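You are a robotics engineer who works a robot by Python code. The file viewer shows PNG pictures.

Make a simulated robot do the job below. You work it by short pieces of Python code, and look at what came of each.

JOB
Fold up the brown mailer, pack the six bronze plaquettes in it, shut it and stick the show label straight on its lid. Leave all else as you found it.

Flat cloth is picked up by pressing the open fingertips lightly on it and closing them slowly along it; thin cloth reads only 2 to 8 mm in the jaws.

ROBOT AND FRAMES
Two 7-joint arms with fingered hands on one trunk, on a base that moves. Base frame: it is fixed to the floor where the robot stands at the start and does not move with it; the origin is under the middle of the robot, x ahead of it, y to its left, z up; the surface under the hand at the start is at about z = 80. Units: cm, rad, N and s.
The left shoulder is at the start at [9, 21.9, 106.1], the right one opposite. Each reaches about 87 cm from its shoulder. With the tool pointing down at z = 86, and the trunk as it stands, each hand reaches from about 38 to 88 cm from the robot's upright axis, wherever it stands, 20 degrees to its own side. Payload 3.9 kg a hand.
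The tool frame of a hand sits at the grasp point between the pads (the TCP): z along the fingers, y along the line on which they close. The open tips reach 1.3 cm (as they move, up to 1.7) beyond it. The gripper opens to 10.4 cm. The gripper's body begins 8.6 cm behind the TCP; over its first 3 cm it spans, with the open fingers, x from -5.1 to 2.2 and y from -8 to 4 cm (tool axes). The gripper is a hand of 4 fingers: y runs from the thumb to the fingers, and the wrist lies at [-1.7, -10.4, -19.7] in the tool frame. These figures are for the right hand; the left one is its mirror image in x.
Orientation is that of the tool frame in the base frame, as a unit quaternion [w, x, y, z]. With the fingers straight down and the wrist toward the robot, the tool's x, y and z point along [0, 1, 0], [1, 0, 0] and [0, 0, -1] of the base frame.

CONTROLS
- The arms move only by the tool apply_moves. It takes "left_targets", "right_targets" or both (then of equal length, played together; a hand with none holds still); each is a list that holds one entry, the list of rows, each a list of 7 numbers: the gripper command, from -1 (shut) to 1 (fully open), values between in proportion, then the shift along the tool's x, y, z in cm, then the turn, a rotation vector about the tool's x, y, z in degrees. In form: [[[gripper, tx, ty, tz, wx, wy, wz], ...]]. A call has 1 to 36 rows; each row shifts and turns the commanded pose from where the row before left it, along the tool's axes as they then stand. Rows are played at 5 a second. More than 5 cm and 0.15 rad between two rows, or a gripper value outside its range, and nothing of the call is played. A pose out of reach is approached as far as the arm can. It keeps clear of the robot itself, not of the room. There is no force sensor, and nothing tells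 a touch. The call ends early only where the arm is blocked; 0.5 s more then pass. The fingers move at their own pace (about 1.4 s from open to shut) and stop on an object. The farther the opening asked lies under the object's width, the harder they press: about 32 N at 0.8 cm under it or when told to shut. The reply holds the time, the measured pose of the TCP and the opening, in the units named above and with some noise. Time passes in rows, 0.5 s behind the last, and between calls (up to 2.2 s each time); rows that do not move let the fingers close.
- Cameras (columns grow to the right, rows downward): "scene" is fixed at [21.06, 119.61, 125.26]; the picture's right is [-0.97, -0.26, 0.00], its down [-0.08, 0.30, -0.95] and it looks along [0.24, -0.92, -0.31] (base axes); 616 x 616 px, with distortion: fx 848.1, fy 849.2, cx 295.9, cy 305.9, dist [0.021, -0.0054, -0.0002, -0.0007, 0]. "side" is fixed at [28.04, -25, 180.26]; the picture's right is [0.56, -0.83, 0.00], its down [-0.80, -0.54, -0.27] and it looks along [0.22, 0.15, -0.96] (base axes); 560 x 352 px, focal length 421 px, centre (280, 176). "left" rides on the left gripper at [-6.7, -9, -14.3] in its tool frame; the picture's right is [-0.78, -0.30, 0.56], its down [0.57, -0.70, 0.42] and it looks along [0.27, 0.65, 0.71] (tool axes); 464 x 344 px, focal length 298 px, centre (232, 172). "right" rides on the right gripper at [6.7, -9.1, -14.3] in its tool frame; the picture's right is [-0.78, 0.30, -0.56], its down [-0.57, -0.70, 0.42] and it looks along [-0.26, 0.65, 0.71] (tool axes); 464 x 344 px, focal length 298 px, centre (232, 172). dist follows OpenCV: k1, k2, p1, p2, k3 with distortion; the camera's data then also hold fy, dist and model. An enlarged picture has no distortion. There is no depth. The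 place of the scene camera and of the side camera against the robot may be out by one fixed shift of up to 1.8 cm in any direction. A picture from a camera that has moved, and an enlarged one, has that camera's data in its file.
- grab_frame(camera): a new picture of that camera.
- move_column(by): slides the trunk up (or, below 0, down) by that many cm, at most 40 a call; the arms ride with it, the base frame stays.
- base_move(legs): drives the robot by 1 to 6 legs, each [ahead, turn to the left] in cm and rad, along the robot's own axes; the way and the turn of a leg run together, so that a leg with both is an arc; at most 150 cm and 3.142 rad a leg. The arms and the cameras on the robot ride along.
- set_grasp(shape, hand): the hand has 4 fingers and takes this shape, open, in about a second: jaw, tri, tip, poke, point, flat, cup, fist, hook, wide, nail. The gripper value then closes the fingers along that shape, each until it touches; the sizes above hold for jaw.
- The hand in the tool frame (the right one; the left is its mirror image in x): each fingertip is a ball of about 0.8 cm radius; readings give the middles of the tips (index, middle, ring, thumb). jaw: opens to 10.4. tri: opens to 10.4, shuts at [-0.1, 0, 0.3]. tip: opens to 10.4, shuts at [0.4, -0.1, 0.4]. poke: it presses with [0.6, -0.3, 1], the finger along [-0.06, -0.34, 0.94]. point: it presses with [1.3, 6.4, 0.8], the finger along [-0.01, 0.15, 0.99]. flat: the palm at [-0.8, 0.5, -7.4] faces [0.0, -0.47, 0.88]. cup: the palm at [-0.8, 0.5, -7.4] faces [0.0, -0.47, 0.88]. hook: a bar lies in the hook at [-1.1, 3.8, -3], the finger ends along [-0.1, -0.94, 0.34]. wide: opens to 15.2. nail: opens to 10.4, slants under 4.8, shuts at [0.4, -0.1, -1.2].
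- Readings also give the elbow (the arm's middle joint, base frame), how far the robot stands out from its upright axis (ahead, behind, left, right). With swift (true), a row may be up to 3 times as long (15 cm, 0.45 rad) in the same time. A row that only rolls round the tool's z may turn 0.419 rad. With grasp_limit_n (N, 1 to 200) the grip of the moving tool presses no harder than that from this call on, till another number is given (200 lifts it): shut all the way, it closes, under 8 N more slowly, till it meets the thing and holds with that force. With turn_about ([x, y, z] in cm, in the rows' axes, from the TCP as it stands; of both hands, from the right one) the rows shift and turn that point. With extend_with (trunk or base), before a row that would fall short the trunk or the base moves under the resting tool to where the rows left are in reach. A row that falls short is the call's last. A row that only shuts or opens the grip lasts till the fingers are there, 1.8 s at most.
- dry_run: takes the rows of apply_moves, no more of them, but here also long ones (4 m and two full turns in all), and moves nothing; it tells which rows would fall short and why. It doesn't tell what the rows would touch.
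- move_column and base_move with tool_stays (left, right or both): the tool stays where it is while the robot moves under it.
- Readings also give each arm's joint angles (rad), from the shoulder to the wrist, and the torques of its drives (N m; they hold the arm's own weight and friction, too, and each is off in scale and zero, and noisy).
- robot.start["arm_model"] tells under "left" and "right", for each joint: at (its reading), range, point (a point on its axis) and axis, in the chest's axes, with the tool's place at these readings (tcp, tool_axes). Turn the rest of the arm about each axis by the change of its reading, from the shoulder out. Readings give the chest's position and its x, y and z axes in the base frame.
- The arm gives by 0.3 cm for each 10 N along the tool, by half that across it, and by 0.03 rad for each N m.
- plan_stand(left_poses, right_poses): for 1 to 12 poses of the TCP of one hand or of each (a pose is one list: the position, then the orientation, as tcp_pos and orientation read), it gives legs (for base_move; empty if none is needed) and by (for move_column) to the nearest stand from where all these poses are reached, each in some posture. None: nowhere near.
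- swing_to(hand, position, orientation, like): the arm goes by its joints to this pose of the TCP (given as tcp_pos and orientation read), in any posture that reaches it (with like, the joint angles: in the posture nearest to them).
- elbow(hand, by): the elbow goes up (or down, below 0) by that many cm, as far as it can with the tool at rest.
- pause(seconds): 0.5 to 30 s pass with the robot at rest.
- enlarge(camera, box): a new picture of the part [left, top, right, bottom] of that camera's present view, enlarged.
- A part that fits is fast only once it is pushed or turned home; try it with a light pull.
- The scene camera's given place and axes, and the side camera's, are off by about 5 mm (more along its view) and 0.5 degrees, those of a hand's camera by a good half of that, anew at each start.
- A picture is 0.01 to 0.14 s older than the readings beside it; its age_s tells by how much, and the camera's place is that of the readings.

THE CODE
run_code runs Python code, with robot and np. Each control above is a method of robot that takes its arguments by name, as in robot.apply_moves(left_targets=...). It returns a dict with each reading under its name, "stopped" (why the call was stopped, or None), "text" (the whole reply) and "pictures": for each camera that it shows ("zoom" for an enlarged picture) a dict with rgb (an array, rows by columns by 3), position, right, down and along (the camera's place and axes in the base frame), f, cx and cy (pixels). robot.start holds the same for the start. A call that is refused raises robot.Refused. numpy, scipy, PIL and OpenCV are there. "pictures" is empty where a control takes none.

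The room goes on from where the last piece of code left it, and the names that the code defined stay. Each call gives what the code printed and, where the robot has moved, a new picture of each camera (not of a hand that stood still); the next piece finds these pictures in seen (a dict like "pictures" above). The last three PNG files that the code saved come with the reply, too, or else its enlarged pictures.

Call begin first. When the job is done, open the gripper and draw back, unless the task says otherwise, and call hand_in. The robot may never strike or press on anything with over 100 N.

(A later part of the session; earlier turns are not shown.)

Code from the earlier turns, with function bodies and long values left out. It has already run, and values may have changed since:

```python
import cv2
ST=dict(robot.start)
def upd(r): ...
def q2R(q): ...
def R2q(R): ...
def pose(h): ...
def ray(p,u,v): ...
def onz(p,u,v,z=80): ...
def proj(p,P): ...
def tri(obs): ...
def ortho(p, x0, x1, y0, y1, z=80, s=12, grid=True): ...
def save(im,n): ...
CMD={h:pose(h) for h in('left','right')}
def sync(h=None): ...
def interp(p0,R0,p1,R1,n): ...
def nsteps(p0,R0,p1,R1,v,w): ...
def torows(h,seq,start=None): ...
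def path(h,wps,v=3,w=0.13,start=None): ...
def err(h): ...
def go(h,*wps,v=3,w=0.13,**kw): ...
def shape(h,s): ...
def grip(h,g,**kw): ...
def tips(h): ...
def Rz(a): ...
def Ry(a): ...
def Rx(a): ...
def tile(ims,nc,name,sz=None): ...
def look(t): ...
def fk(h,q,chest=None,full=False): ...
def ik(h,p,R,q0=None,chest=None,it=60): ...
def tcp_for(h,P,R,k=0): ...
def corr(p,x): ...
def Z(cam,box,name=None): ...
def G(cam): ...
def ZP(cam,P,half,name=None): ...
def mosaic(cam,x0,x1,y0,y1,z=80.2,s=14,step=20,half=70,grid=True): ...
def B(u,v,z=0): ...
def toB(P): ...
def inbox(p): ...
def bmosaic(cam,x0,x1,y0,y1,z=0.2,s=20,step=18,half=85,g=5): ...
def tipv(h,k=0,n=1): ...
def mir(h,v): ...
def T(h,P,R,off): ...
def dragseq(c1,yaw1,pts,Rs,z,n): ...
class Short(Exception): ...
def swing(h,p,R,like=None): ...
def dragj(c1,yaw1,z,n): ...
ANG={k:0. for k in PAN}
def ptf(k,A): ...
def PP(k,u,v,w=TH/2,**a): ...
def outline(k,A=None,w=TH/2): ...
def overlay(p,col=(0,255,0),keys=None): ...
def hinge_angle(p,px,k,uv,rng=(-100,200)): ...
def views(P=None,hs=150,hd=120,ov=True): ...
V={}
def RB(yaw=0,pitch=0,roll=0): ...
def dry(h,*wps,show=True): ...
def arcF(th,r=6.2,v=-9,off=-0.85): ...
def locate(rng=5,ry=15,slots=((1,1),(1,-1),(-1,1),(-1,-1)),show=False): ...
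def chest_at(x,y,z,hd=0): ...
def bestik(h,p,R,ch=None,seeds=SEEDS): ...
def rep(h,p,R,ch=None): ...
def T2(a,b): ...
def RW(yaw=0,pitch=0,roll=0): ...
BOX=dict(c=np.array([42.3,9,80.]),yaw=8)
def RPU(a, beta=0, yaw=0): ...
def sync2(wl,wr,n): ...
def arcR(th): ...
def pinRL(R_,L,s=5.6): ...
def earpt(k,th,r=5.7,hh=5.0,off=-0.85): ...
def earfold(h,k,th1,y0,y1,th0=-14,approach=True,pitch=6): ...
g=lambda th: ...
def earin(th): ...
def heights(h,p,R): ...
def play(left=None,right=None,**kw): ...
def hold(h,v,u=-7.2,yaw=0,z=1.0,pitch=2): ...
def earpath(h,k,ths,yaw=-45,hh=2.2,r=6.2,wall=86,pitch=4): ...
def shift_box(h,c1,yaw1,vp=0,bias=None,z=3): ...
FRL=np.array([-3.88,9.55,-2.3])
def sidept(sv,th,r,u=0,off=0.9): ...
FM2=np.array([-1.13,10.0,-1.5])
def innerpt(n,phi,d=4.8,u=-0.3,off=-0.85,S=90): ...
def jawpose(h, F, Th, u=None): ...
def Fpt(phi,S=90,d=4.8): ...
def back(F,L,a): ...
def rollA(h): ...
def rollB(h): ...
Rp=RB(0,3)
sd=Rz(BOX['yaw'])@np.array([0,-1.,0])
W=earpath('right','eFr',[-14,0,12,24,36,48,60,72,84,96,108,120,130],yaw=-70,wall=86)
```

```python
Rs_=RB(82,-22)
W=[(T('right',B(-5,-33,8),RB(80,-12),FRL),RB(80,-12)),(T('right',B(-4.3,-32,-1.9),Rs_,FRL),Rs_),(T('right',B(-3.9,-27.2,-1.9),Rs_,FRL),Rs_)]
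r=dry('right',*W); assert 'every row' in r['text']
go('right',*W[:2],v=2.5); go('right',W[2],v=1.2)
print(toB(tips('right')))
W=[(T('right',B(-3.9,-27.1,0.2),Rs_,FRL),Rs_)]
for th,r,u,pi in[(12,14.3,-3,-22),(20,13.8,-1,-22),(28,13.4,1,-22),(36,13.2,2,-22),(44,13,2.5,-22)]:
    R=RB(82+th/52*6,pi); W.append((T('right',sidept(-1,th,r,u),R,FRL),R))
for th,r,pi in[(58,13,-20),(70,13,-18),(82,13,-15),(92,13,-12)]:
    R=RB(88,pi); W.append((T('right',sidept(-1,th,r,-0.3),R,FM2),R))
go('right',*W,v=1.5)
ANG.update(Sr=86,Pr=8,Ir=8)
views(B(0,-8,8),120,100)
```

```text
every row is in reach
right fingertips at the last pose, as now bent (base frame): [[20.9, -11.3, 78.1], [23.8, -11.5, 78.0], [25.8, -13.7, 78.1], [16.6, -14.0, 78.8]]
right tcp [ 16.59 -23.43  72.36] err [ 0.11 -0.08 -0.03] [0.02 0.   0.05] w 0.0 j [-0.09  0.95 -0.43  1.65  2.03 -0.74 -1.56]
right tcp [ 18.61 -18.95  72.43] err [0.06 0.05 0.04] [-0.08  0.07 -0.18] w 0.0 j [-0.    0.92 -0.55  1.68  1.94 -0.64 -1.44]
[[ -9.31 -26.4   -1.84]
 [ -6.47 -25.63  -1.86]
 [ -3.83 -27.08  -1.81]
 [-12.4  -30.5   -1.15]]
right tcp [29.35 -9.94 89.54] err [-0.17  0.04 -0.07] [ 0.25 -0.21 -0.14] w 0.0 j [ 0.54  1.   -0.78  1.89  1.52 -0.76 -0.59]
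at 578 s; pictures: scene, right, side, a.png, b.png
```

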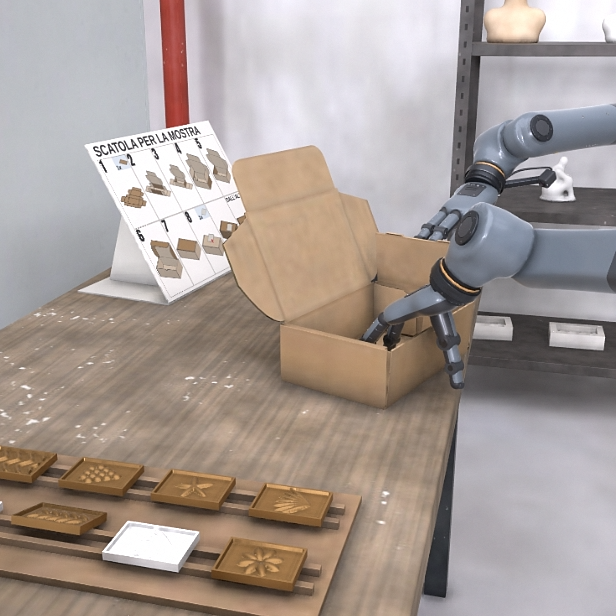

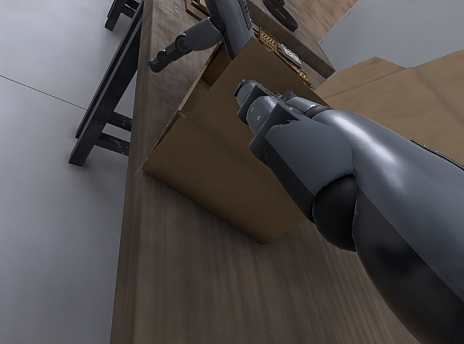

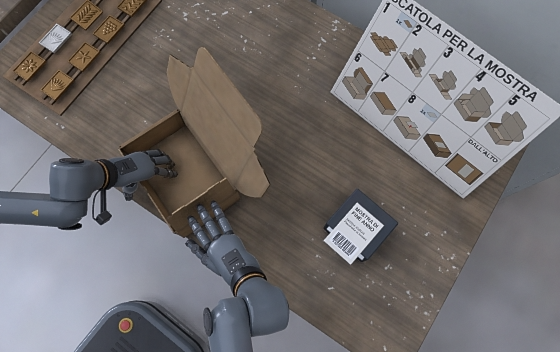

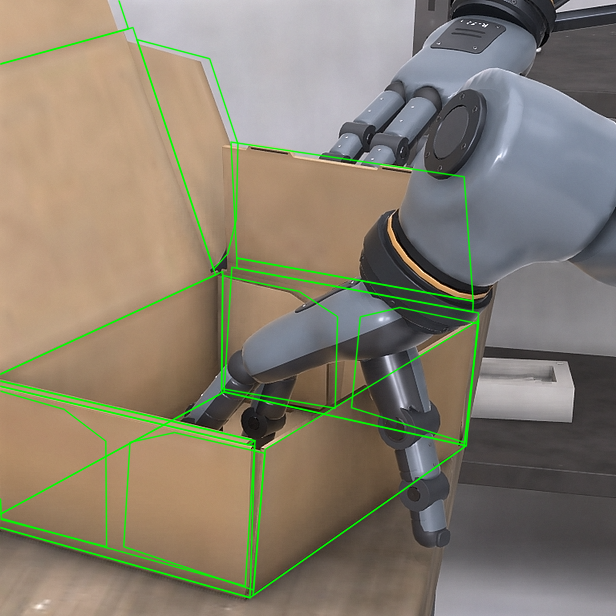

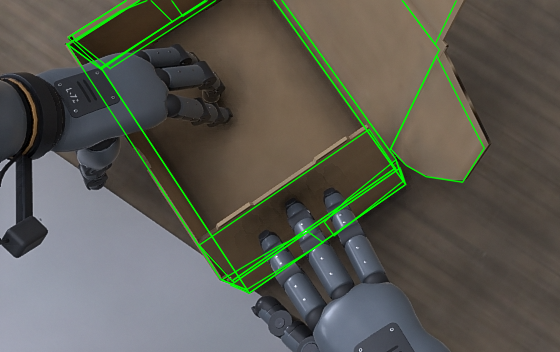

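```python
W=[]
for phi in range(25,101,15):
    R=RB(88,-12+(phi-16)/84*22); W.append((T('right',innerpt('r',phi),R,FM2),R))
go('right',*W,v=1.5)
go('right',*W[::-1][1:4],(T('right',B(-0.3,-19,16),RB(88,-5),FM2),RB(88,-5)),(T('right',B(-0.3,-27,21),RB(88,-5),FM2),RB(88,-5)),v=2)
shape('right','jaw')
WA=rollA('right');WB=rollB('right')
r=dry('right',*WA,*WB); assert 'every row' in r['text']
ANG.update(Sr=60,Pr=25,Ir=25)
p=ZP('side',B(0,-12,6),80); save(overlay(p),'c.png')
go('right',(WA[0][0]+[0,0,3],WA[0][1],WA[0][2]),WA[0],v=2.5,quiet=True)
go('right',*WA[1:],v=1.2)
print(toB(tips('right')))
go('right',*WB[:3],v=0.6,w=0.08)
print(toB(tips('right')))
ANG.update(Sr=90,Pr=66,Ir=66)
views(B(0,-10,5),100,80)
```

```text
right tcp [31.4  -4.98 88.71] err [ 0.07  0.12 -0.09] [ 0.01 -0.25 -0.07] w 0.0 j [ 0.86  0.76 -1.02  1.73  1.22 -1.09 -0.23]
right tcp [ 24.43 -23.64  98.49] err [ 0.03 -0.08 -0.14] [-0.1  -0.04  0.09] w 0.0 j [ 0.4   1.45 -0.47  2.06  1.92 -0.94 -0.74]
every row is in reach
right fingertips at the last pose, as now bent (base frame): [[34.9, 5.8, 84.0], [37.2, 5.4, 84.0], [39.4, 4.5, 84.3], [31.8, -5.4, 83.4]]
right tcp [34.43  0.91 87.16] err [ 0.08 -0.08 -0.18] [ 0.29  0.04 -0.15] w 5.41 j [ 0.64  0.68 -0.85  1.59  1.64 -0.63 -0.83]
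[[ -2.02  -7.     8.26]
 [  0.1   -7.04   8.3 ]
 [  2.27  -7.16   8.59]
 [ -0.98 -13.54   5.4 ]]
right tcp [34.38  0.69 85.31] err [ 0.14 -0.04  0.14] [-0.31 -0.33 -0.3 ] w 3.78 j [ 0.76  0.67 -1.    1.57  1.39 -0.7  -0.54]
[[ -1.89  -8.     5.48]
 [  0.17  -8.     5.56]
 [  2.23  -8.27   5.67]
 [ -0.96 -13.04   4.54]]
at 597 s; pictures: scene, right, side, c.png, a.png, b.png
```

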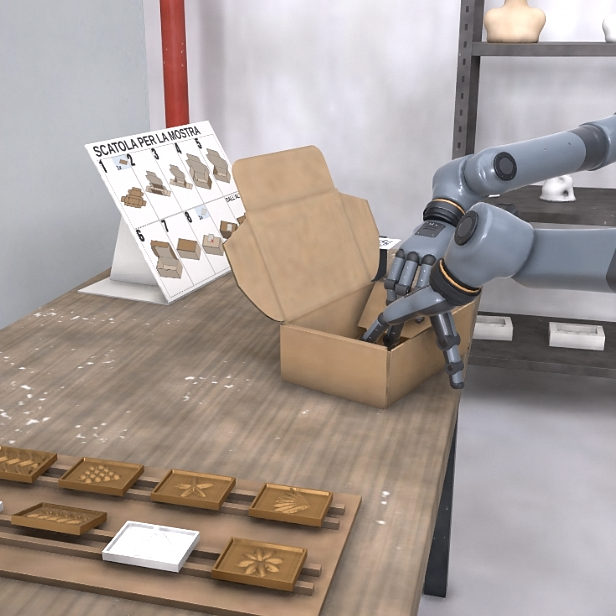

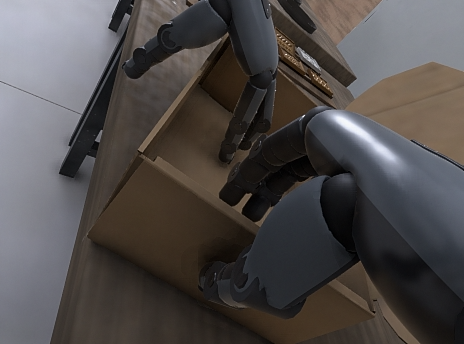

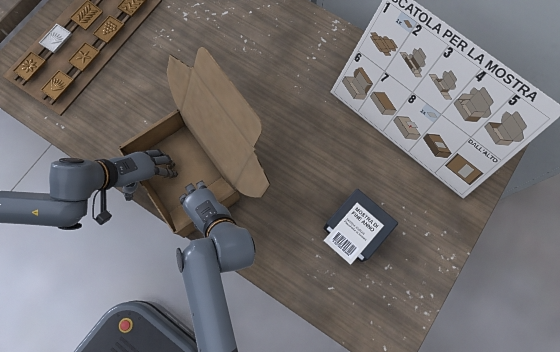

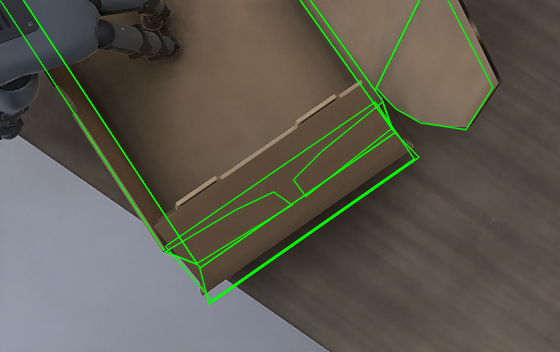

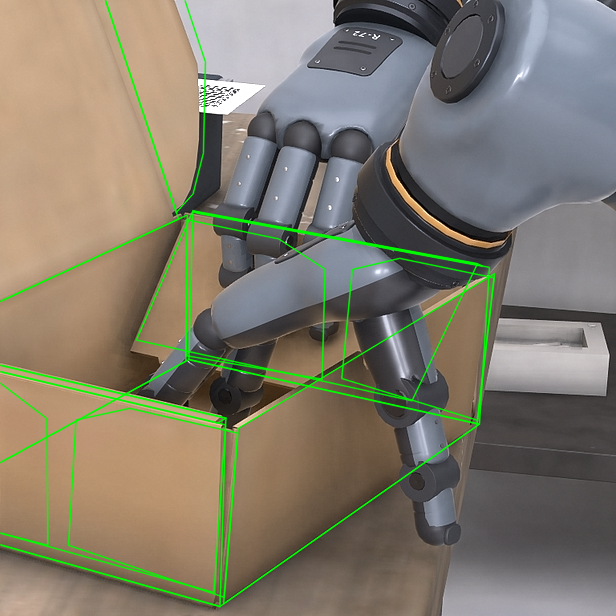

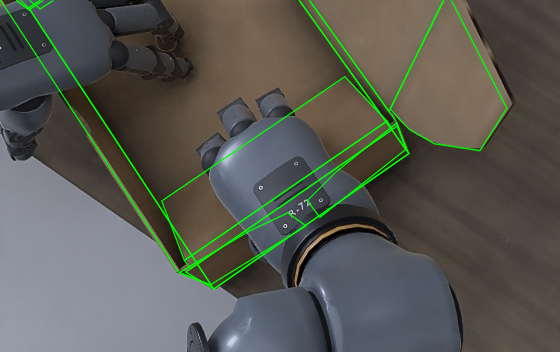

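```python
go('right',*WB[3:],v=0.5,w=0.08)
Rq=RB(90,1)
go('right',(B(-1.1,-11.6,4.15),Rq,-0.72),(B(-1.1,-11.9,4.3),Rq,-1),(None,None,-1),(None,None,-1),(None,None,-1),v=0.2)
for dz in(0.25,0.25,0.25,0.2):
    print(toB(tips('right'))[:,1:].T)
    if ST['right_width']<1.1: break
    go('right',(CMD['right'][0]+[0,0,dz],None,-1),(None,None,-1),(None,None,-1),v=0.3)
ANG.update(Sr=90,Pr=90,Ir=90)
if ST['right_width']<1.1:
    go('right',(CMD['right'][0]+[0,0,-0.7],None,-1),(None,None,-1),v=0.25)
    grip('right',-0.3)
    go('right',(CMD['right'][0]+[0,0,8],None),(CMD['right'][0]+[-5,-16,18],RB(60,0)),v=2.5)
views(B(0,-8,3),90,80,ov=False)
```

```text
right tcp [34.07 -0.11 84.1 ] err [ 0.06 -0.2   0.04] [-0.03 -0.32 -0.39] w 2.8 j [ 0.82  0.66 -1.07  1.54  1.32 -0.76 -0.44]
right tcp [34.   -0.22 84.06] err [ 0.22  0.28 -0.24] [ 0.49 -0.27 -0.02] w 1.86 j [ 0.87  0.64 -1.1   1.53  1.29 -0.84 -0.38]
[[ -9.89  -9.69  -9.85 -13.06]
 [  3.66   3.74   3.99   3.85]]
right tcp [33.85 -0.46 84.18] err [ 0.07  0.04 -0.37] [ 0.17 -0.1  -0.02] w 1.83 j [ 0.87  0.65 -1.1   1.54  1.29 -0.85 -0.38]
[[-10.26 -10.19 -10.17 -13.32]
 [  3.82   3.83   4.21   3.95]]
right tcp [33.79 -0.65 84.45] err [ 0.01 -0.15 -0.35] [-0.15  0.08 -0.13] w 0.9 j [ 0.87  0.65 -1.1   1.54  1.29 -0.85 -0.37]
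[[-11.07 -10.97 -10.82 -12.99]
 [  4.05   4.09   4.58   4.35]]
right tcp [33.86 -0.47 83.97] err [ 0.08  0.03 -0.13] [ 0.08  0.04 -0.02] w 0.78 j [ 0.87  0.64 -1.1   1.53  1.29 -0.85 -0.38]
right tcp [33.69 -0.44 83.87] err [-0.09  0.06 -0.23] [ 0.08  0.04 -0.02] w 3.5 j [ 0.86  0.64 -1.1   1.53  1.28 -0.85 -0.37]
right tcp [ 28.66 -16.44 101.84] err [-0.12  0.06 -0.26] [-0.31 -0.11  0.29] w 3.5 j [ 0.69  1.34 -0.75  2.2   1.25 -0.94  0.27]
at 615 s; pictures: scene, right, side, a.png, b.png
```

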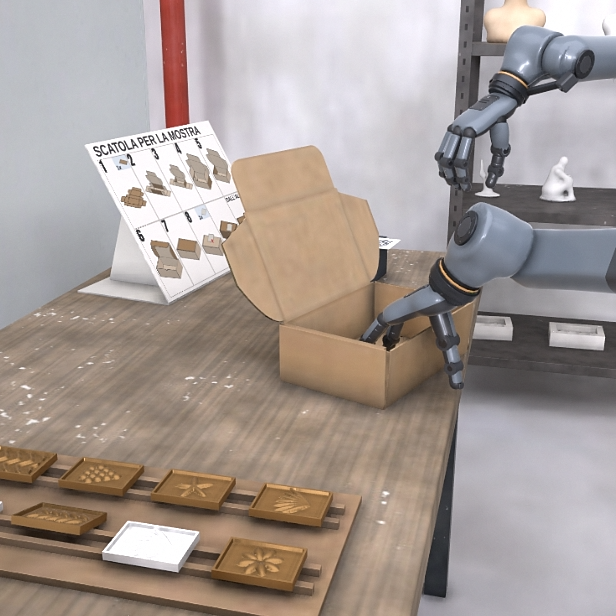

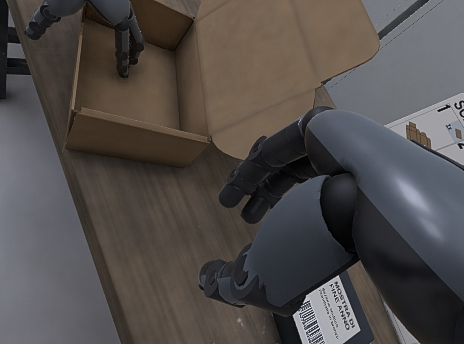

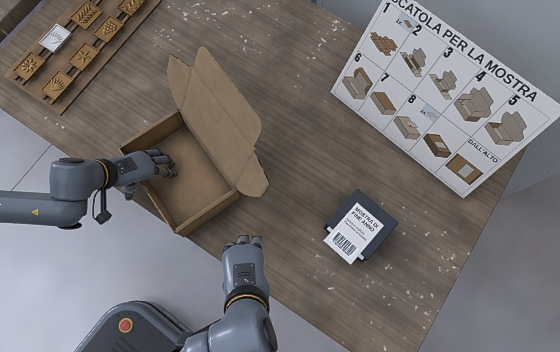

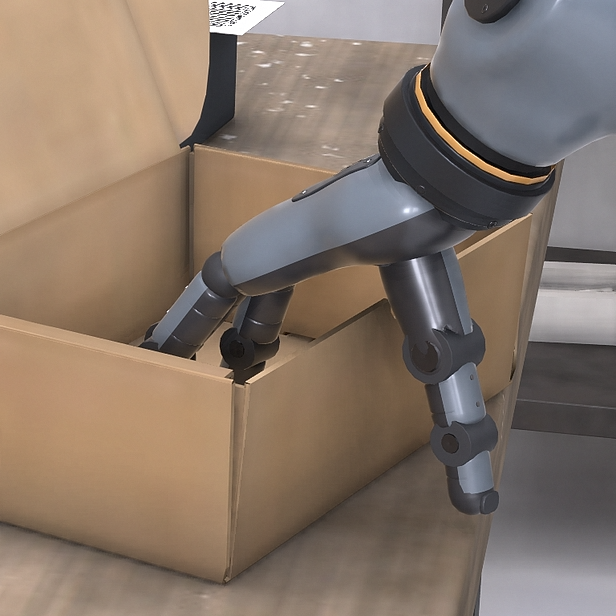

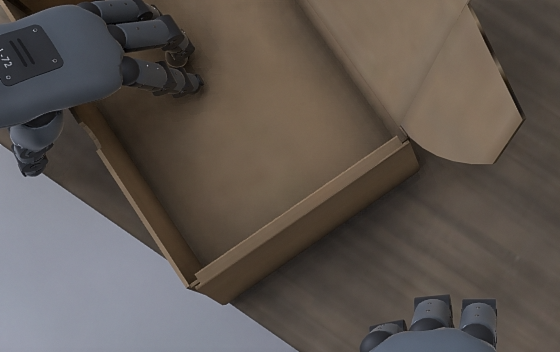

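```python
BOX.update(c=np.array([39.1,10.25,80.]),yaw=-20.8)
shift_box('left',(45,14),0,vp=0,bias=-2)
go('left',(CMD['left'][0]+[0,0,9],None),(np.array([22,30,104]),RW(-20,0)),v=2.5)
views(B(0,0,5),130,100)
save(mosaic('side',32,80,42,70,z=82.8,s=20,step=16,half=70),'c.png')
```

```text
left tcp [36.81 14.05 83.02] err [-0.09  0.05 -0.03] [-0.04  0.11 -0.27] w 0.0 j [ 0.57  0.74 -0.99  1.71  0.34 -1.11  1.12]
left tcp [ 21.95  30.1  103.9 ] err [-0.05  0.1  -0.1 ] [-0.32  0.06  0.05] w 9.45 j [-0.49  1.53  0.34  2.5   1.13 -0.94  0.61]
at 644 s; pictures: scene, left, side, a.png, b.png, c.png
```

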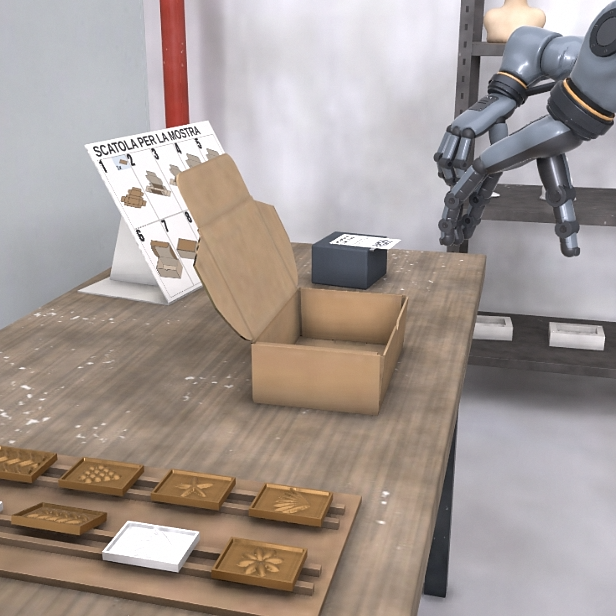

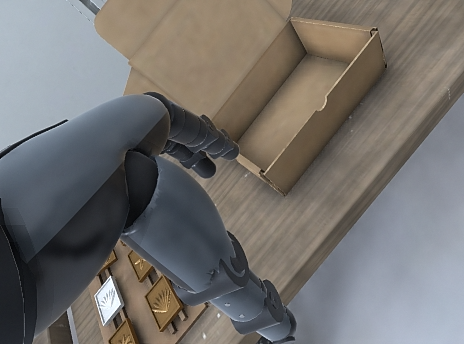

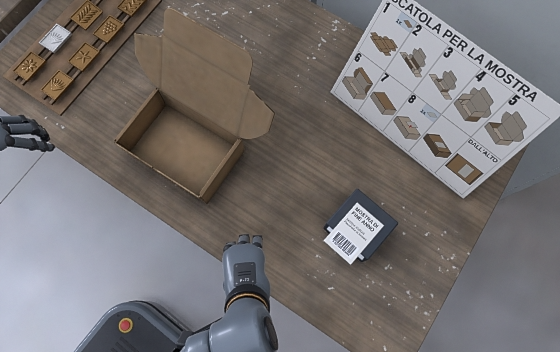

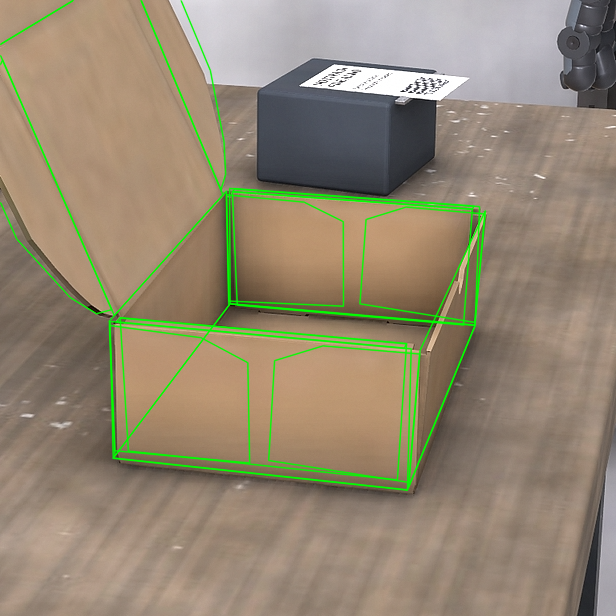

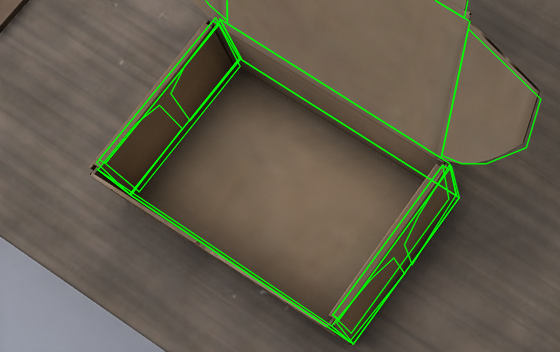

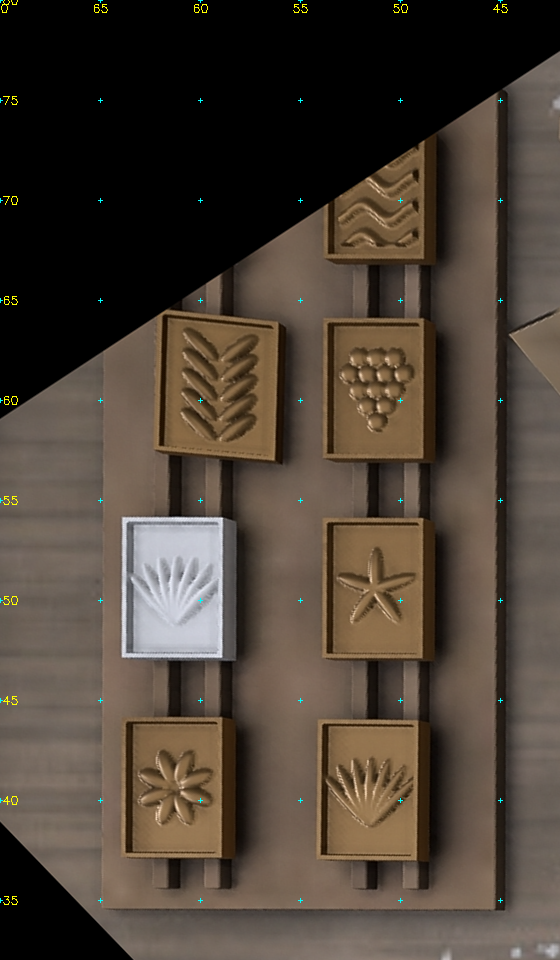

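```python
BOX.update(c=np.array([44.85,14.3,80.]),yaw=0.2); ANG['F']=84
def up2(p,k=2):
    q=dict(p); q['rgb']=cv2.resize(p['rgb'],None,fx=k,fy=k,interpolation=cv2.INTER_CUBIC)
    for a in('f','cx','cy','fy'):
        if a in q: q[a]=q[a]*k
    return q
V['s1']=Z('scene',[190,450,356,616],'a.png'); V['s2']=Z('scene',[0,430,150,580],'b.png')
V['d1']=up2(Z('side',[0,0,170,107])); save(V['d1']['rgb'],'c.png')
```

```text
at 647 s; pictures: a.png, b.png, c.png
```

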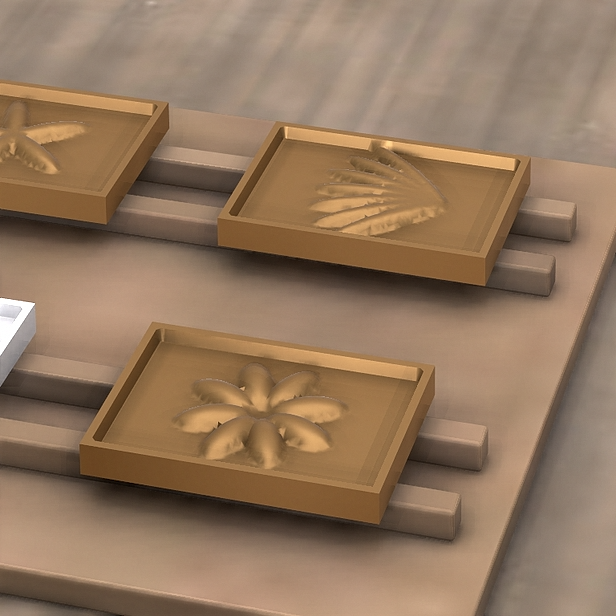

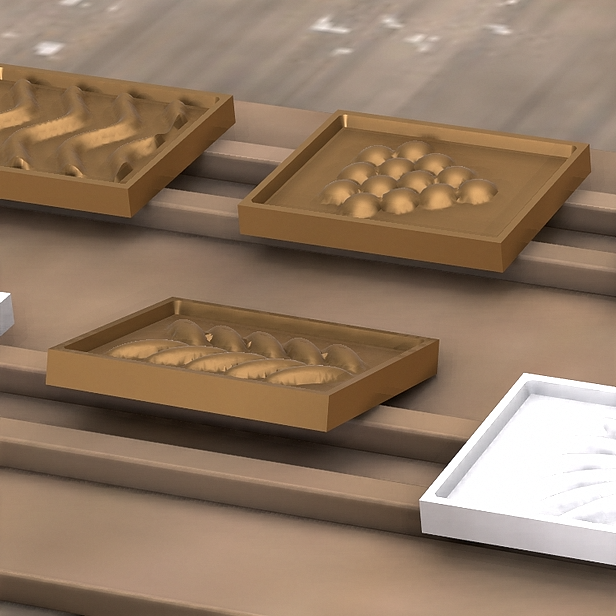

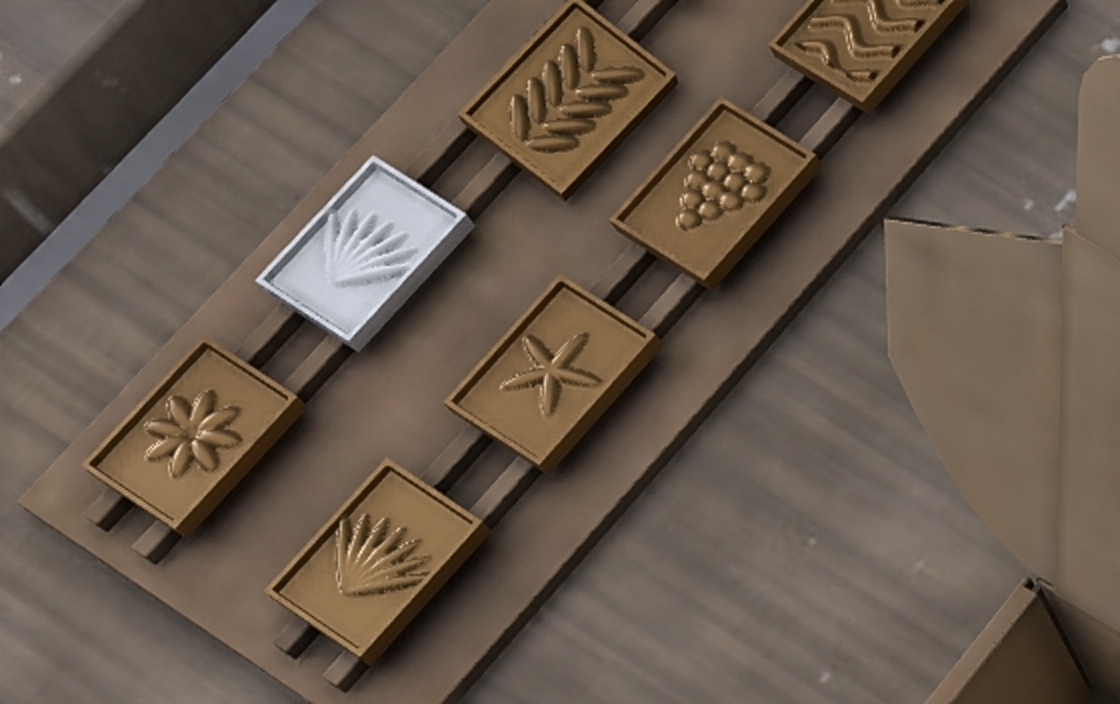

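```python
C={'fan':('s1',[((277,122),(482,519)),((531,156),(361,656)),((486,257),(265,593)),((219,217),(387,458))]),
'flower':('s1',[((153,322),(297,398)),((435,365),(175,529)),((379,492),(83,464)),((80,443),(203,340))]),
'star':('s1',[((169,102),(538,464)),((106,195),(445,404))]),
'grapes':('s2',[((338,110),(815,155)),((590,145),(704,281)),((502,242),(611,220)),((239,204),(721,97))]),
'wheat':('s2',[((173,297),(675,74)),((439,339),(563,193)),((329,396),(459,114)),((47,349),(574,-3))]),
'chev':('s2',[((233,95),(863,105)),((128,188),(770,46))])}
PL_={}
for k,(s,L) in C.items():
    P=np.array([tri([(V[s],*a),(V['d1'],*b)])[0] for a,b in L]); PL_[k]=P; print(k,P.mean(0),'\n',P)
# thickness and board level
for a,b in[((486,257),(486,285))]:
    P=PL_['fan'][2]; print([ (z,proj(V['s1'],[P[0],P[1],P[2]-z])[0]) for z in(0.6,0.7,0.8)])
print(tri([(V['s1'],553,266),(V['d1'],275,641)]),[ (z,proj(V['s1'],[35.6,52.3,z])[0]) for z in(81,81.2,81.4,82)])
```

```text
fan [40.61 51.9  82.46] 
 [[44.11 49.43 82.46]
 [37.11 49.43 82.45]
 [37.11 54.39 82.44]
 [44.1  54.35 82.48]]
flower [40.69 61.66 82.49] 
 [[44.17 59.17 82.47]
 [37.21 59.2  82.48]
 [37.27 64.17 82.52]
 [44.12 64.12 82.48]]
star [47.2  51.63 82.47] 
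 [[47.19 49.19 82.48]
 [47.21 54.06 82.47]]
grapes [60.69 51.56 82.47] 
 [[64.19 49.08 82.47]
 [57.18 49.1  82.43]
 [57.23 54.03 82.48]
 [64.18 54.04 82.51]]
wheat [60.86 59.48 82.41] 
 [[64.29 57.04 81.68]
 [57.35 57.15 81.7 ]
 [57.43 61.93 83.15]
 [64.39 61.79 83.11]]
chev [67.21 51.49 82.46] 
 [[67.18 49.01 82.44]
 [67.23 53.98 82.47]]
[(0.6, array([488.95, 278.9 ])), (0.7, array([488.93, 282.41])), (0.8, array([488.91, 285.92]))]
(array([35.75, 53.23, 81.71]), [np.float64(0.012657587288362786), np.float64(0.012657587288345672)]) [(81, array([565.76, 271.55])), (81.2, array([565.85, 264.67])), (81.4, array([565.95, 257.79])), (82, array([566.24, 237.06]))]
at 647 s; pictures: none, as the robot has not moved
```

```python
PQ={'fan':(40.6,51.9),'star':(50.7,51.62),'grapes':(60.7,51.56),'chev':(70.7,51.5),'flower':(40.7,61.66),'wheat':(60.87,60.5)}
Rg=RW(-90,0)
for ch in [chest_at(0,28,116,-23),chest_at(-2,24,118,-23),chest_at(0,22,116,-15),chest_at(-3,30,116,-30)]:
    print(ch[0])
    for P in[(70.7,51.5,82.6),(60.9,61,82.6),(40.7,61.6,82.6),(40.7,52,98),B(1,-4.3,1.4),B(1,4.3,16)]:
        print('  ',rep('left',np.array(P),Rg,ch))
```

```text
[  0.  28. 116.]
   l q=[ 0.6   1.2  -0.53  1.06  1.95 -1.35 -1.4 ] e=0.0,0 m=0.65
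   l q=[-0.05  1.35  0.    1.4   2.   -1.37 -1.45] e=0.0,0 m=0.63
   l q=[-0.77  0.77  0.71  2.13  1.7  -1.58 -1.34] e=0.0,0 m=0.38
   l q=[-0.74  0.95  1.    2.43  2.   -1.62 -0.86] e=0.0,0 m=0.08
   l q=[ 0.56  0.74 -0.87  2.02  0.95 -1.06 -0.06] e=0.0,0 m=0.49
   l q=[ 0.53  1.04 -0.47  2.35  1.34 -1.28 -0.03] e=0.0,0 m=0.16
[ -2.  24. 118.]
   l q=[ 0.76  1.04 -0.47  0.63  1.8  -1.5  -1.62] e=0.0,0 m=0.51
   l q=[ 0.18  1.38 -0.28  1.11  2.1  -1.4  -1.64] e=0.0,0 m=0.61
   l q=[-0.73  0.86  0.67  1.93  1.74 -1.56 -1.46] e=0.0,0 m=0.42
   l q=[-0.73  0.96  0.96  2.29  1.97 -1.64 -0.99] e=0.0,0 m=0.22
   l q=[ 0.47  0.8  -0.8   2.02  1.01 -1.03 -0.19] e=0.0,0 m=0.49
   l q=[ 0.41  1.14 -0.39  2.33  1.42 -1.21 -0.17] e=0.0,0 m=0.18
[  0.  22. 116.]
   l q=[ 0.92  0.98 -0.68  0.65  1.88 -1.49 -1.61] e=0.0,0 m=0.51
   l q=[ 0.37  1.28 -0.32  1.14  1.97 -1.49 -1.58] e=0.0,0 m=0.52
   l q=[-0.66  1.03  0.58  1.94  1.83 -1.53 -1.45] e=0.0,0 m=0.48
   l q=[-0.65  1.13  0.89  2.26  2.06 -1.61 -0.99] e=0.0,0 m=0.25
   l q=[ 0.57  0.73 -0.88  2.04  1.03 -1.08 -0.19] e=0.0,0 m=0.47
   l q=[ 0.59  1.06 -0.51  2.33  1.45 -1.26 -0.16] e=0.0,0 m=0.18
[ -3.  30. 116.]
   l q=[ 0.47  1.15 -0.22  0.97  1.77 -1.45 -1.4 ] e=0.0,0 m=0.55
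   l q=[-0.13  1.57 -0.17  1.3   2.34 -1.22 -1.59] e=0.0,0 m=0.53
   l q=[-0.78  0.67  0.79  2.11  1.67 -1.62 -1.33] e=0.0,0 m=0.37
   l q=[-0.76  0.87  1.06  2.41  1.97 -1.65 -0.84] e=0.0,0 m=0.10
   l q=[ 0.52  0.83 -0.79  2.    0.99 -1.03 -0.06] e=0.0,0 m=0.52
   l q=[ 0.44  1.13 -0.36  2.31  1.38 -1.24 -0.05] e=0.0,0 m=0.20
at 647 s; pictures: none, as the robot has not moved
```

```python
def drive_to(tx,ty,thd,backward=False):
    x,y,hd=ST['robot x, y, heading']; d=np.array([tx-x,ty-y]); a=float(np.arctan2(d[1],d[0])); L=float(np.linalg.norm(d))
    if backward: a=float(np.arctan2(-d[1],-d[0])); L=-L
    r=upd(robot.base_move(legs=[[0,a-hd],[L,0],[0,thd-a]])); sync(); print(r['stopped'],ST['robot x, y, heading'],ST['chest position'])
go('right',([20,-30,104],RW(10,-10)),v=3)
go('left',([26,30,106],RW(-45,0)),v=3)
drive_to(-13,27,-0.3)
upd(robot.move_column(by=-5)); sync()
shape('left','tri'); 
for g_ in(0.3,):
    grip('left',g_); print(ST['left_fingertips'])
print(pose('left')[0],pose('right')[0])
```

```text
right tcp [ 19.92 -29.99 103.97] err [-0.08  0.01 -0.03] [-0.07  0.06  0.09] w 3.5 j [ 0.56  2.23 -1.13  2.48  0.22 -0.21  1.61]
left tcp [ 25.98  30.26 106.17] err [-0.02  0.26  0.17] [ 0.06  0.15 -0.08] w 9.45 j [-0.1   1.76  0.1   2.24  1.79 -0.81 -0.12]
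None [-13.8, 26.85, -0.3] [-14.02, 26.77, 124.4]
left tcp [ 40.97  40.74 101.04] err [-0.04 -0.02 -0.17] [ 0.11  0.03 -0.  ] w 6.94 j [-0.06  1.76  0.04  2.24  1.78 -0.8  -0.11]
[[-1.04, 4.14, 0.44], [1.15, 4.08, 0.4], [2.97, -0.71, -5.36], [0.03, -4.34, 0.31]]
[ 40.97  40.74 101.04] [ 20.79 -16.21  98.89]
at 668 s; pictures: scene, right, left, side
```

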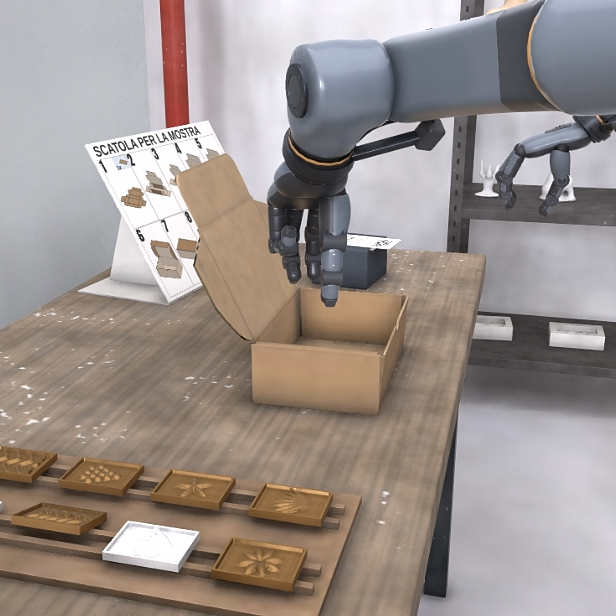

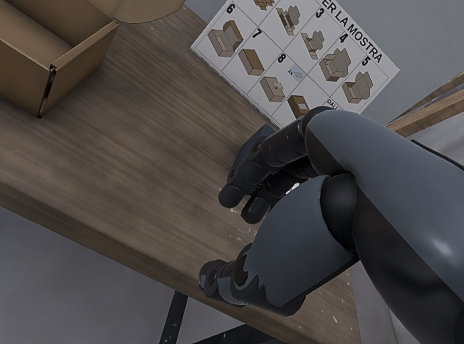

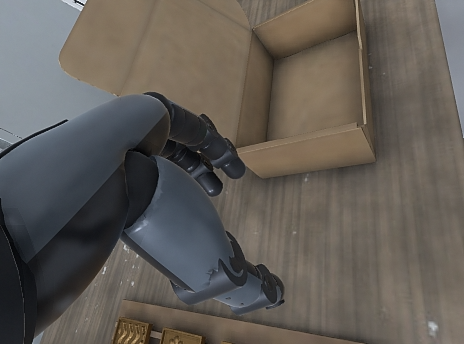

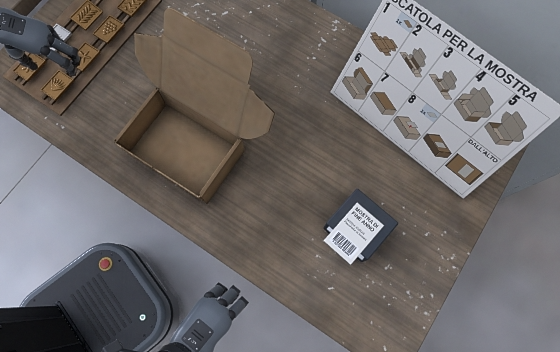

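```python
def tipview(h,cam,P,half,name):
    p=ZP(cam,P,half); im=p['rgb'].copy()
    for u,v in proj(p,tips(h)): cv2.circle(im,(int(u),int(v)),3,(255,0,0),-1)
    save(im,name); return p
def pre(k,z=82.62):
    x,y=PQ[k]
    go('left',([x,y,92],Rg,0.27),([x,y,85],Rg),v=3,quiet=True); go('left',([x,y,z],Rg),v=1)
pre('fan')
print(tips('left'))
tipview('left','scene',[40.6,51.9,83],75,'a.png');tipview('left','side',[40.6,51.9,83],50,'b.png');
```

```text
left tcp [40.64 51.85 82.57] err [ 0.04 -0.05 -0.05] [-0.    0.11  0.23] w 6.64 j [-0.04  1.3  -0.17  1.77  1.87 -1.15 -1.22]
[[39.62 47.71 82.13]
 [41.81 47.77 82.17]
 [43.62 52.57 87.92]
 [40.64 56.11 82.29]]
at 671 s; pictures: scene, left, side, a.png, b.png
```

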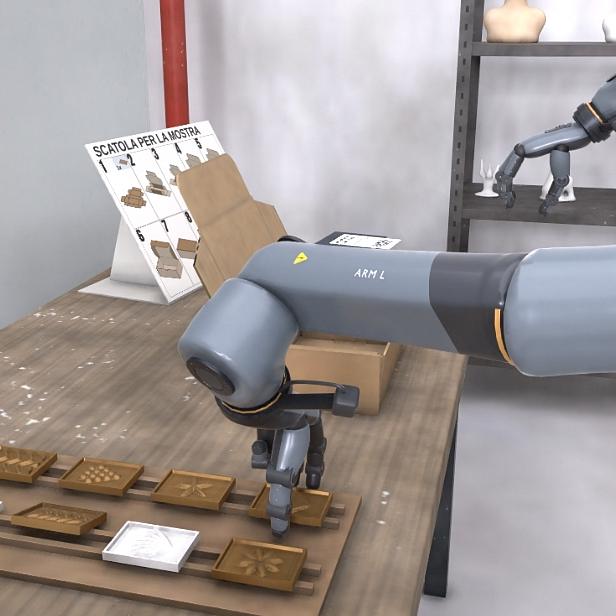

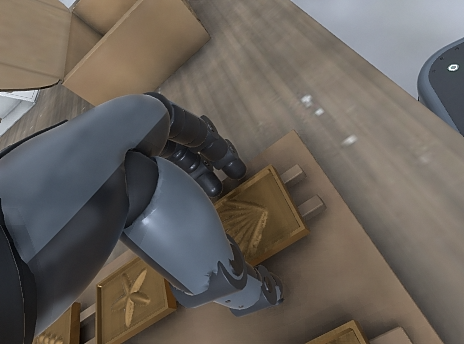

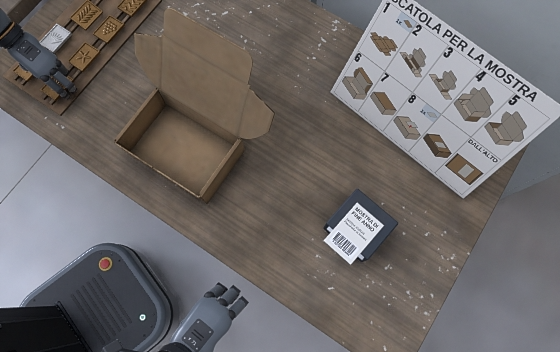

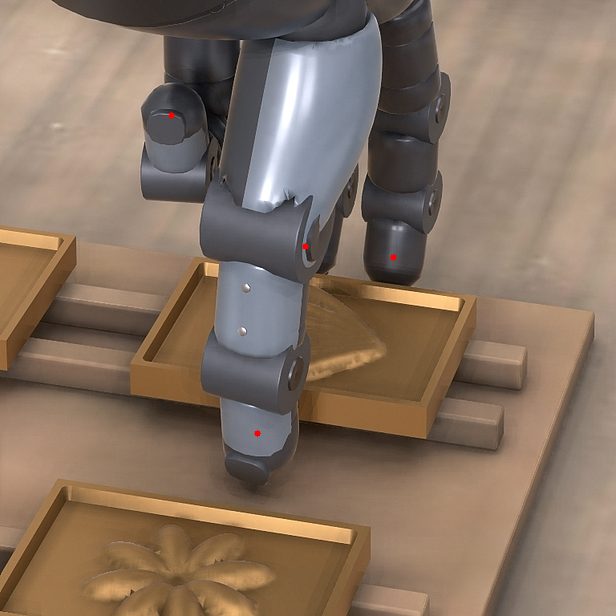

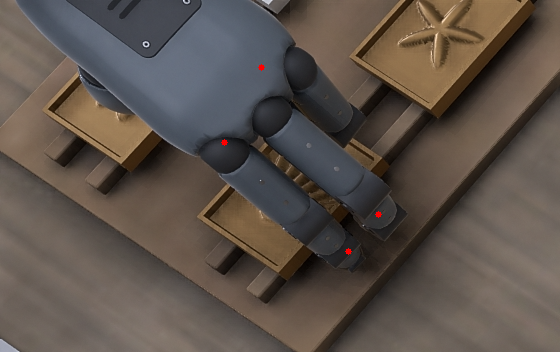

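```python
grip('left',-1); print(tips('left'))
go('left',(CMD['left'][0]+[0,0,3],None),v=1)
print(ST['left_fingertips'])
tipview('left','scene',[40.6,51.9,85],75,'a.png');
```

```text
left tcp [40.65 51.86 82.54] err [ 0.05 -0.04 -0.08] [-0.    0.11  0.23] w 4.51 j [-0.03  1.3  -0.17  1.77  1.87 -1.15 -1.22]
[[39.83 48.93 82.1 ]
 [41.74 48.82 82.09]
 [43.67 52.57 88.04]
 [40.72 55.07 82.2 ]]
left tcp [40.57 51.91 85.47] err [-0.03  0.01 -0.15] [-0.    0.11  0.23] w 3.83 j [-0.05  1.34 -0.1   1.81  1.91 -1.18 -1.19]
[[-1.0, 2.97, 0.39], [1.08, 3.04, 0.45], [2.92, -0.55, -6.3], [0.18, -3.13, 0.34]]
at 673 s; pictures: scene, left, side, a.png
```

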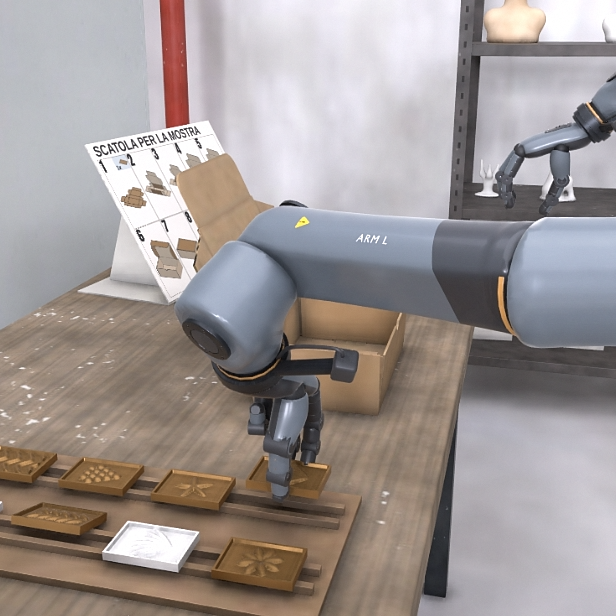

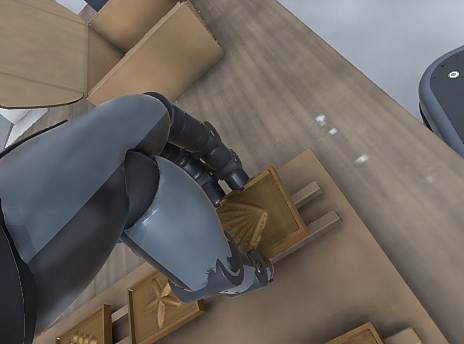

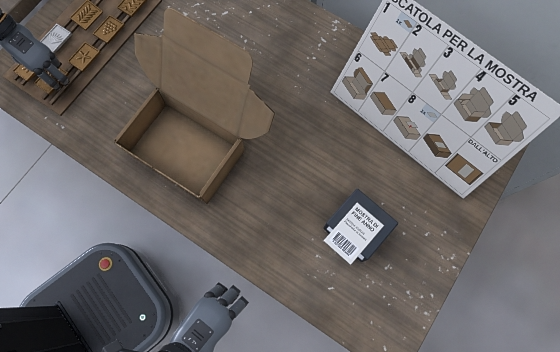

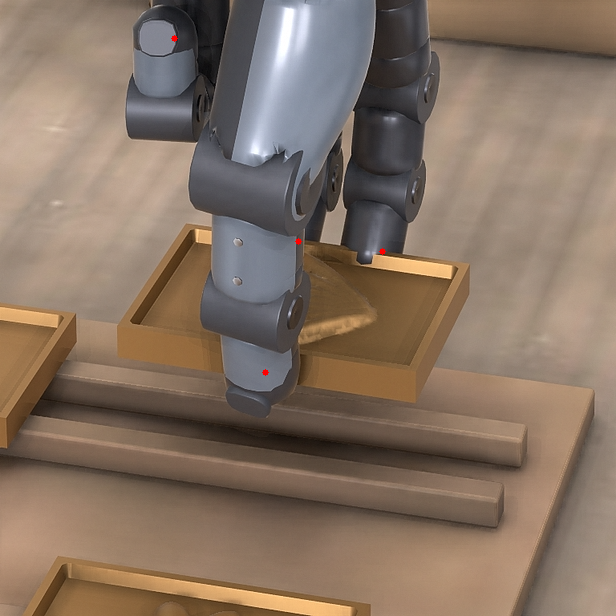

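```python
def place(v,level,u=0.8):
    Rb=RB(-90,0); z=1.45 if level==0 else 0.27+0.8*level+0.85+0.12
    p=CMD['left'][0]
    go('left',([p[0],p[1],93.5],None),([min(p[0],47),min(p[1],42),94],None),(B(u,v,14),Rb),(B(u,v,z+2),Rb),v=3,quiet=True)
    go('left',(B(u,v,z+0.6),Rb),(B(u,v,z),Rb),v=0.6)
    print(ST['left_fingertips'])
    go('left',(None,None,-0.2),(None,None,0.0),(None,None,0.1),(None,None,0.2),quiet=True)
    go('left',(B(u,v,z+3),Rb),(B(u,v,14),Rb),v=2,quiet=True)
place(-4.3,0)
go('left',([44,40,94],Rg),v=3)
views(B(0,0,3),100,70,ov=False)
```

```text
left tcp [45.65  9.97 81.55] err [-0.02 -0.03  0.1 ] [-0.    0.11 -0.09] w 3.77 j [ 0.85  0.52 -0.9   1.37  1.29 -1.   -0.53]
[[-1.0, 2.97, 0.39], [1.16, 2.95, 0.34], [2.99, -0.4, -6.41], [-0.08, -3.13, 0.2]]
left tcp [43.81 40.05 94.01] err [-0.19  0.05  0.01] [-0.11  0.11  0.11] w 6.37 j [ 0.36  1.31 -0.31  1.9   1.83 -1.23 -0.81]
at 685 s; pictures: scene, left, side, a.png, b.png
```

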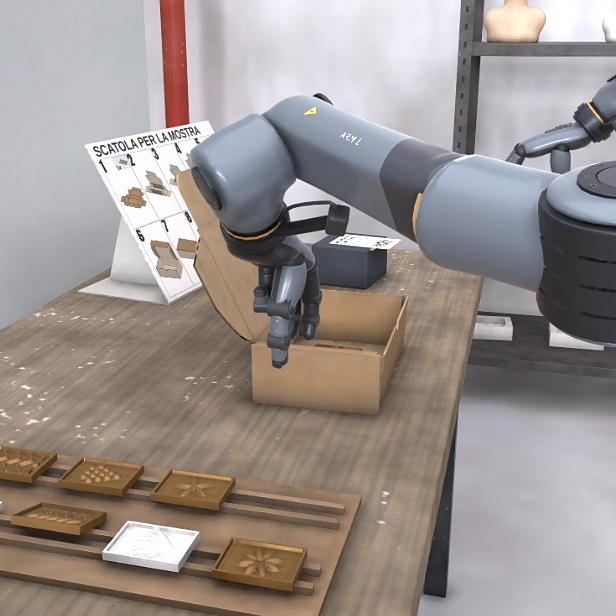

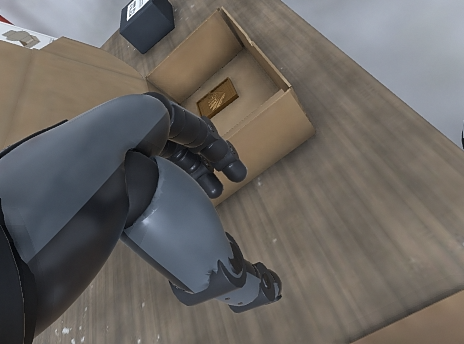

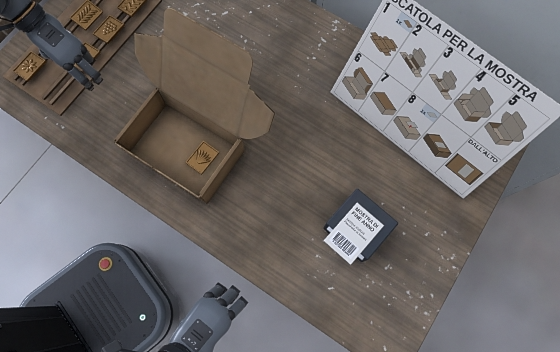

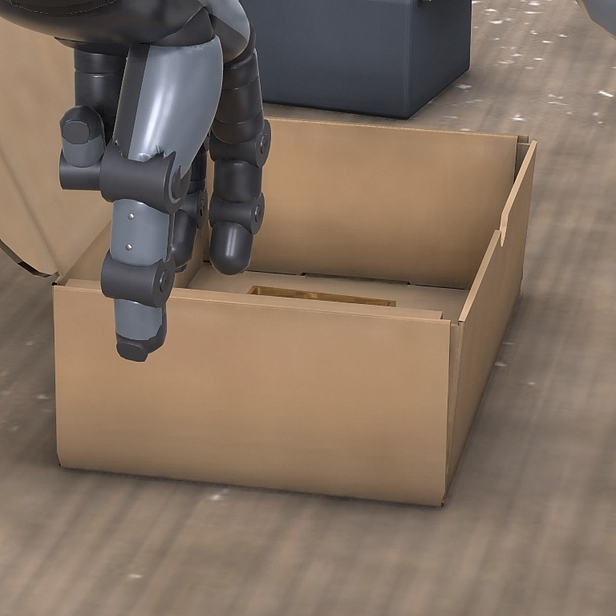

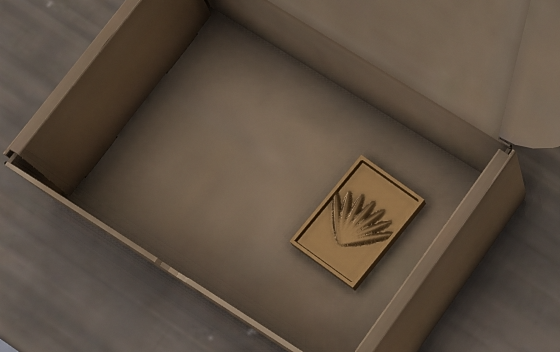

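```python
def pick(k,z=82.62):
    pre(k,z); grip('left',-1,quiet=True)
    go('left',(CMD['left'][0]+[0,0,3],None),v=1,quiet=True)
    t=np.array(ST['left_fingertips']); d=(t[0,1]+t[1,1])/2-t[3,1]; print(k,'span',d)
    assert 5.7<d<6.8
pick('flower'); place(4.3,0)
go('left',([44,40,94],Rg),v=3,quiet=True)
pick('star'); place(-4.3,1)
go('left',([44,40,94],Rg),v=3)
views(B(0,0,3),100,70,ov=False)
```

```text
left tcp [40.65 61.7  82.46] err [-0.05  0.04 -0.16] [-0.    0.23  0.11] w 6.58 j [-0.1   1.34 -0.07  1.54  2.   -1.28 -1.47]
flower span 5.99
left tcp [45.72 18.58 81.34] err [ 0.09 -0.02 -0.11] [-0.11  0.11 -0.09] w 3.63 j [ 0.72  0.73 -0.82  1.56  1.37 -1.02 -0.61]
[[-0.88, 2.81, 0.45], [1.0, 2.87, 0.39], [3.04, -0.35, -6.34], [0.03, -3.25, 0.28]]
left tcp [50.67 51.58 82.39] err [-0.03 -0.04 -0.23] [0.11 0.23 0.11] w 6.64 j [ 0.45  1.13 -0.43  1.3   1.83 -1.31 -1.33]
star span 5.984999999999999
left tcp [45.71  9.88 82.25] err [ 0.04 -0.12  0.21] [-0.46 -0.    0.03] w 3.75 j [ 0.86  0.54 -0.9   1.39  1.3  -1.   -0.52]
[[-0.91, 2.89, 0.41], [1.08, 2.8, 0.25], [2.97, -0.41, -6.49], [-0.15, -3.09, 0.26]]
left tcp [43.9  39.87 93.74] err [-0.1  -0.13 -0.26] [0.11 0.11 0.11] w 6.22 j [ 0.39  1.33 -0.35  1.9   1.85 -1.2  -0.82]
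at 722 s; pictures: scene, left, side, a.png, b.png
```

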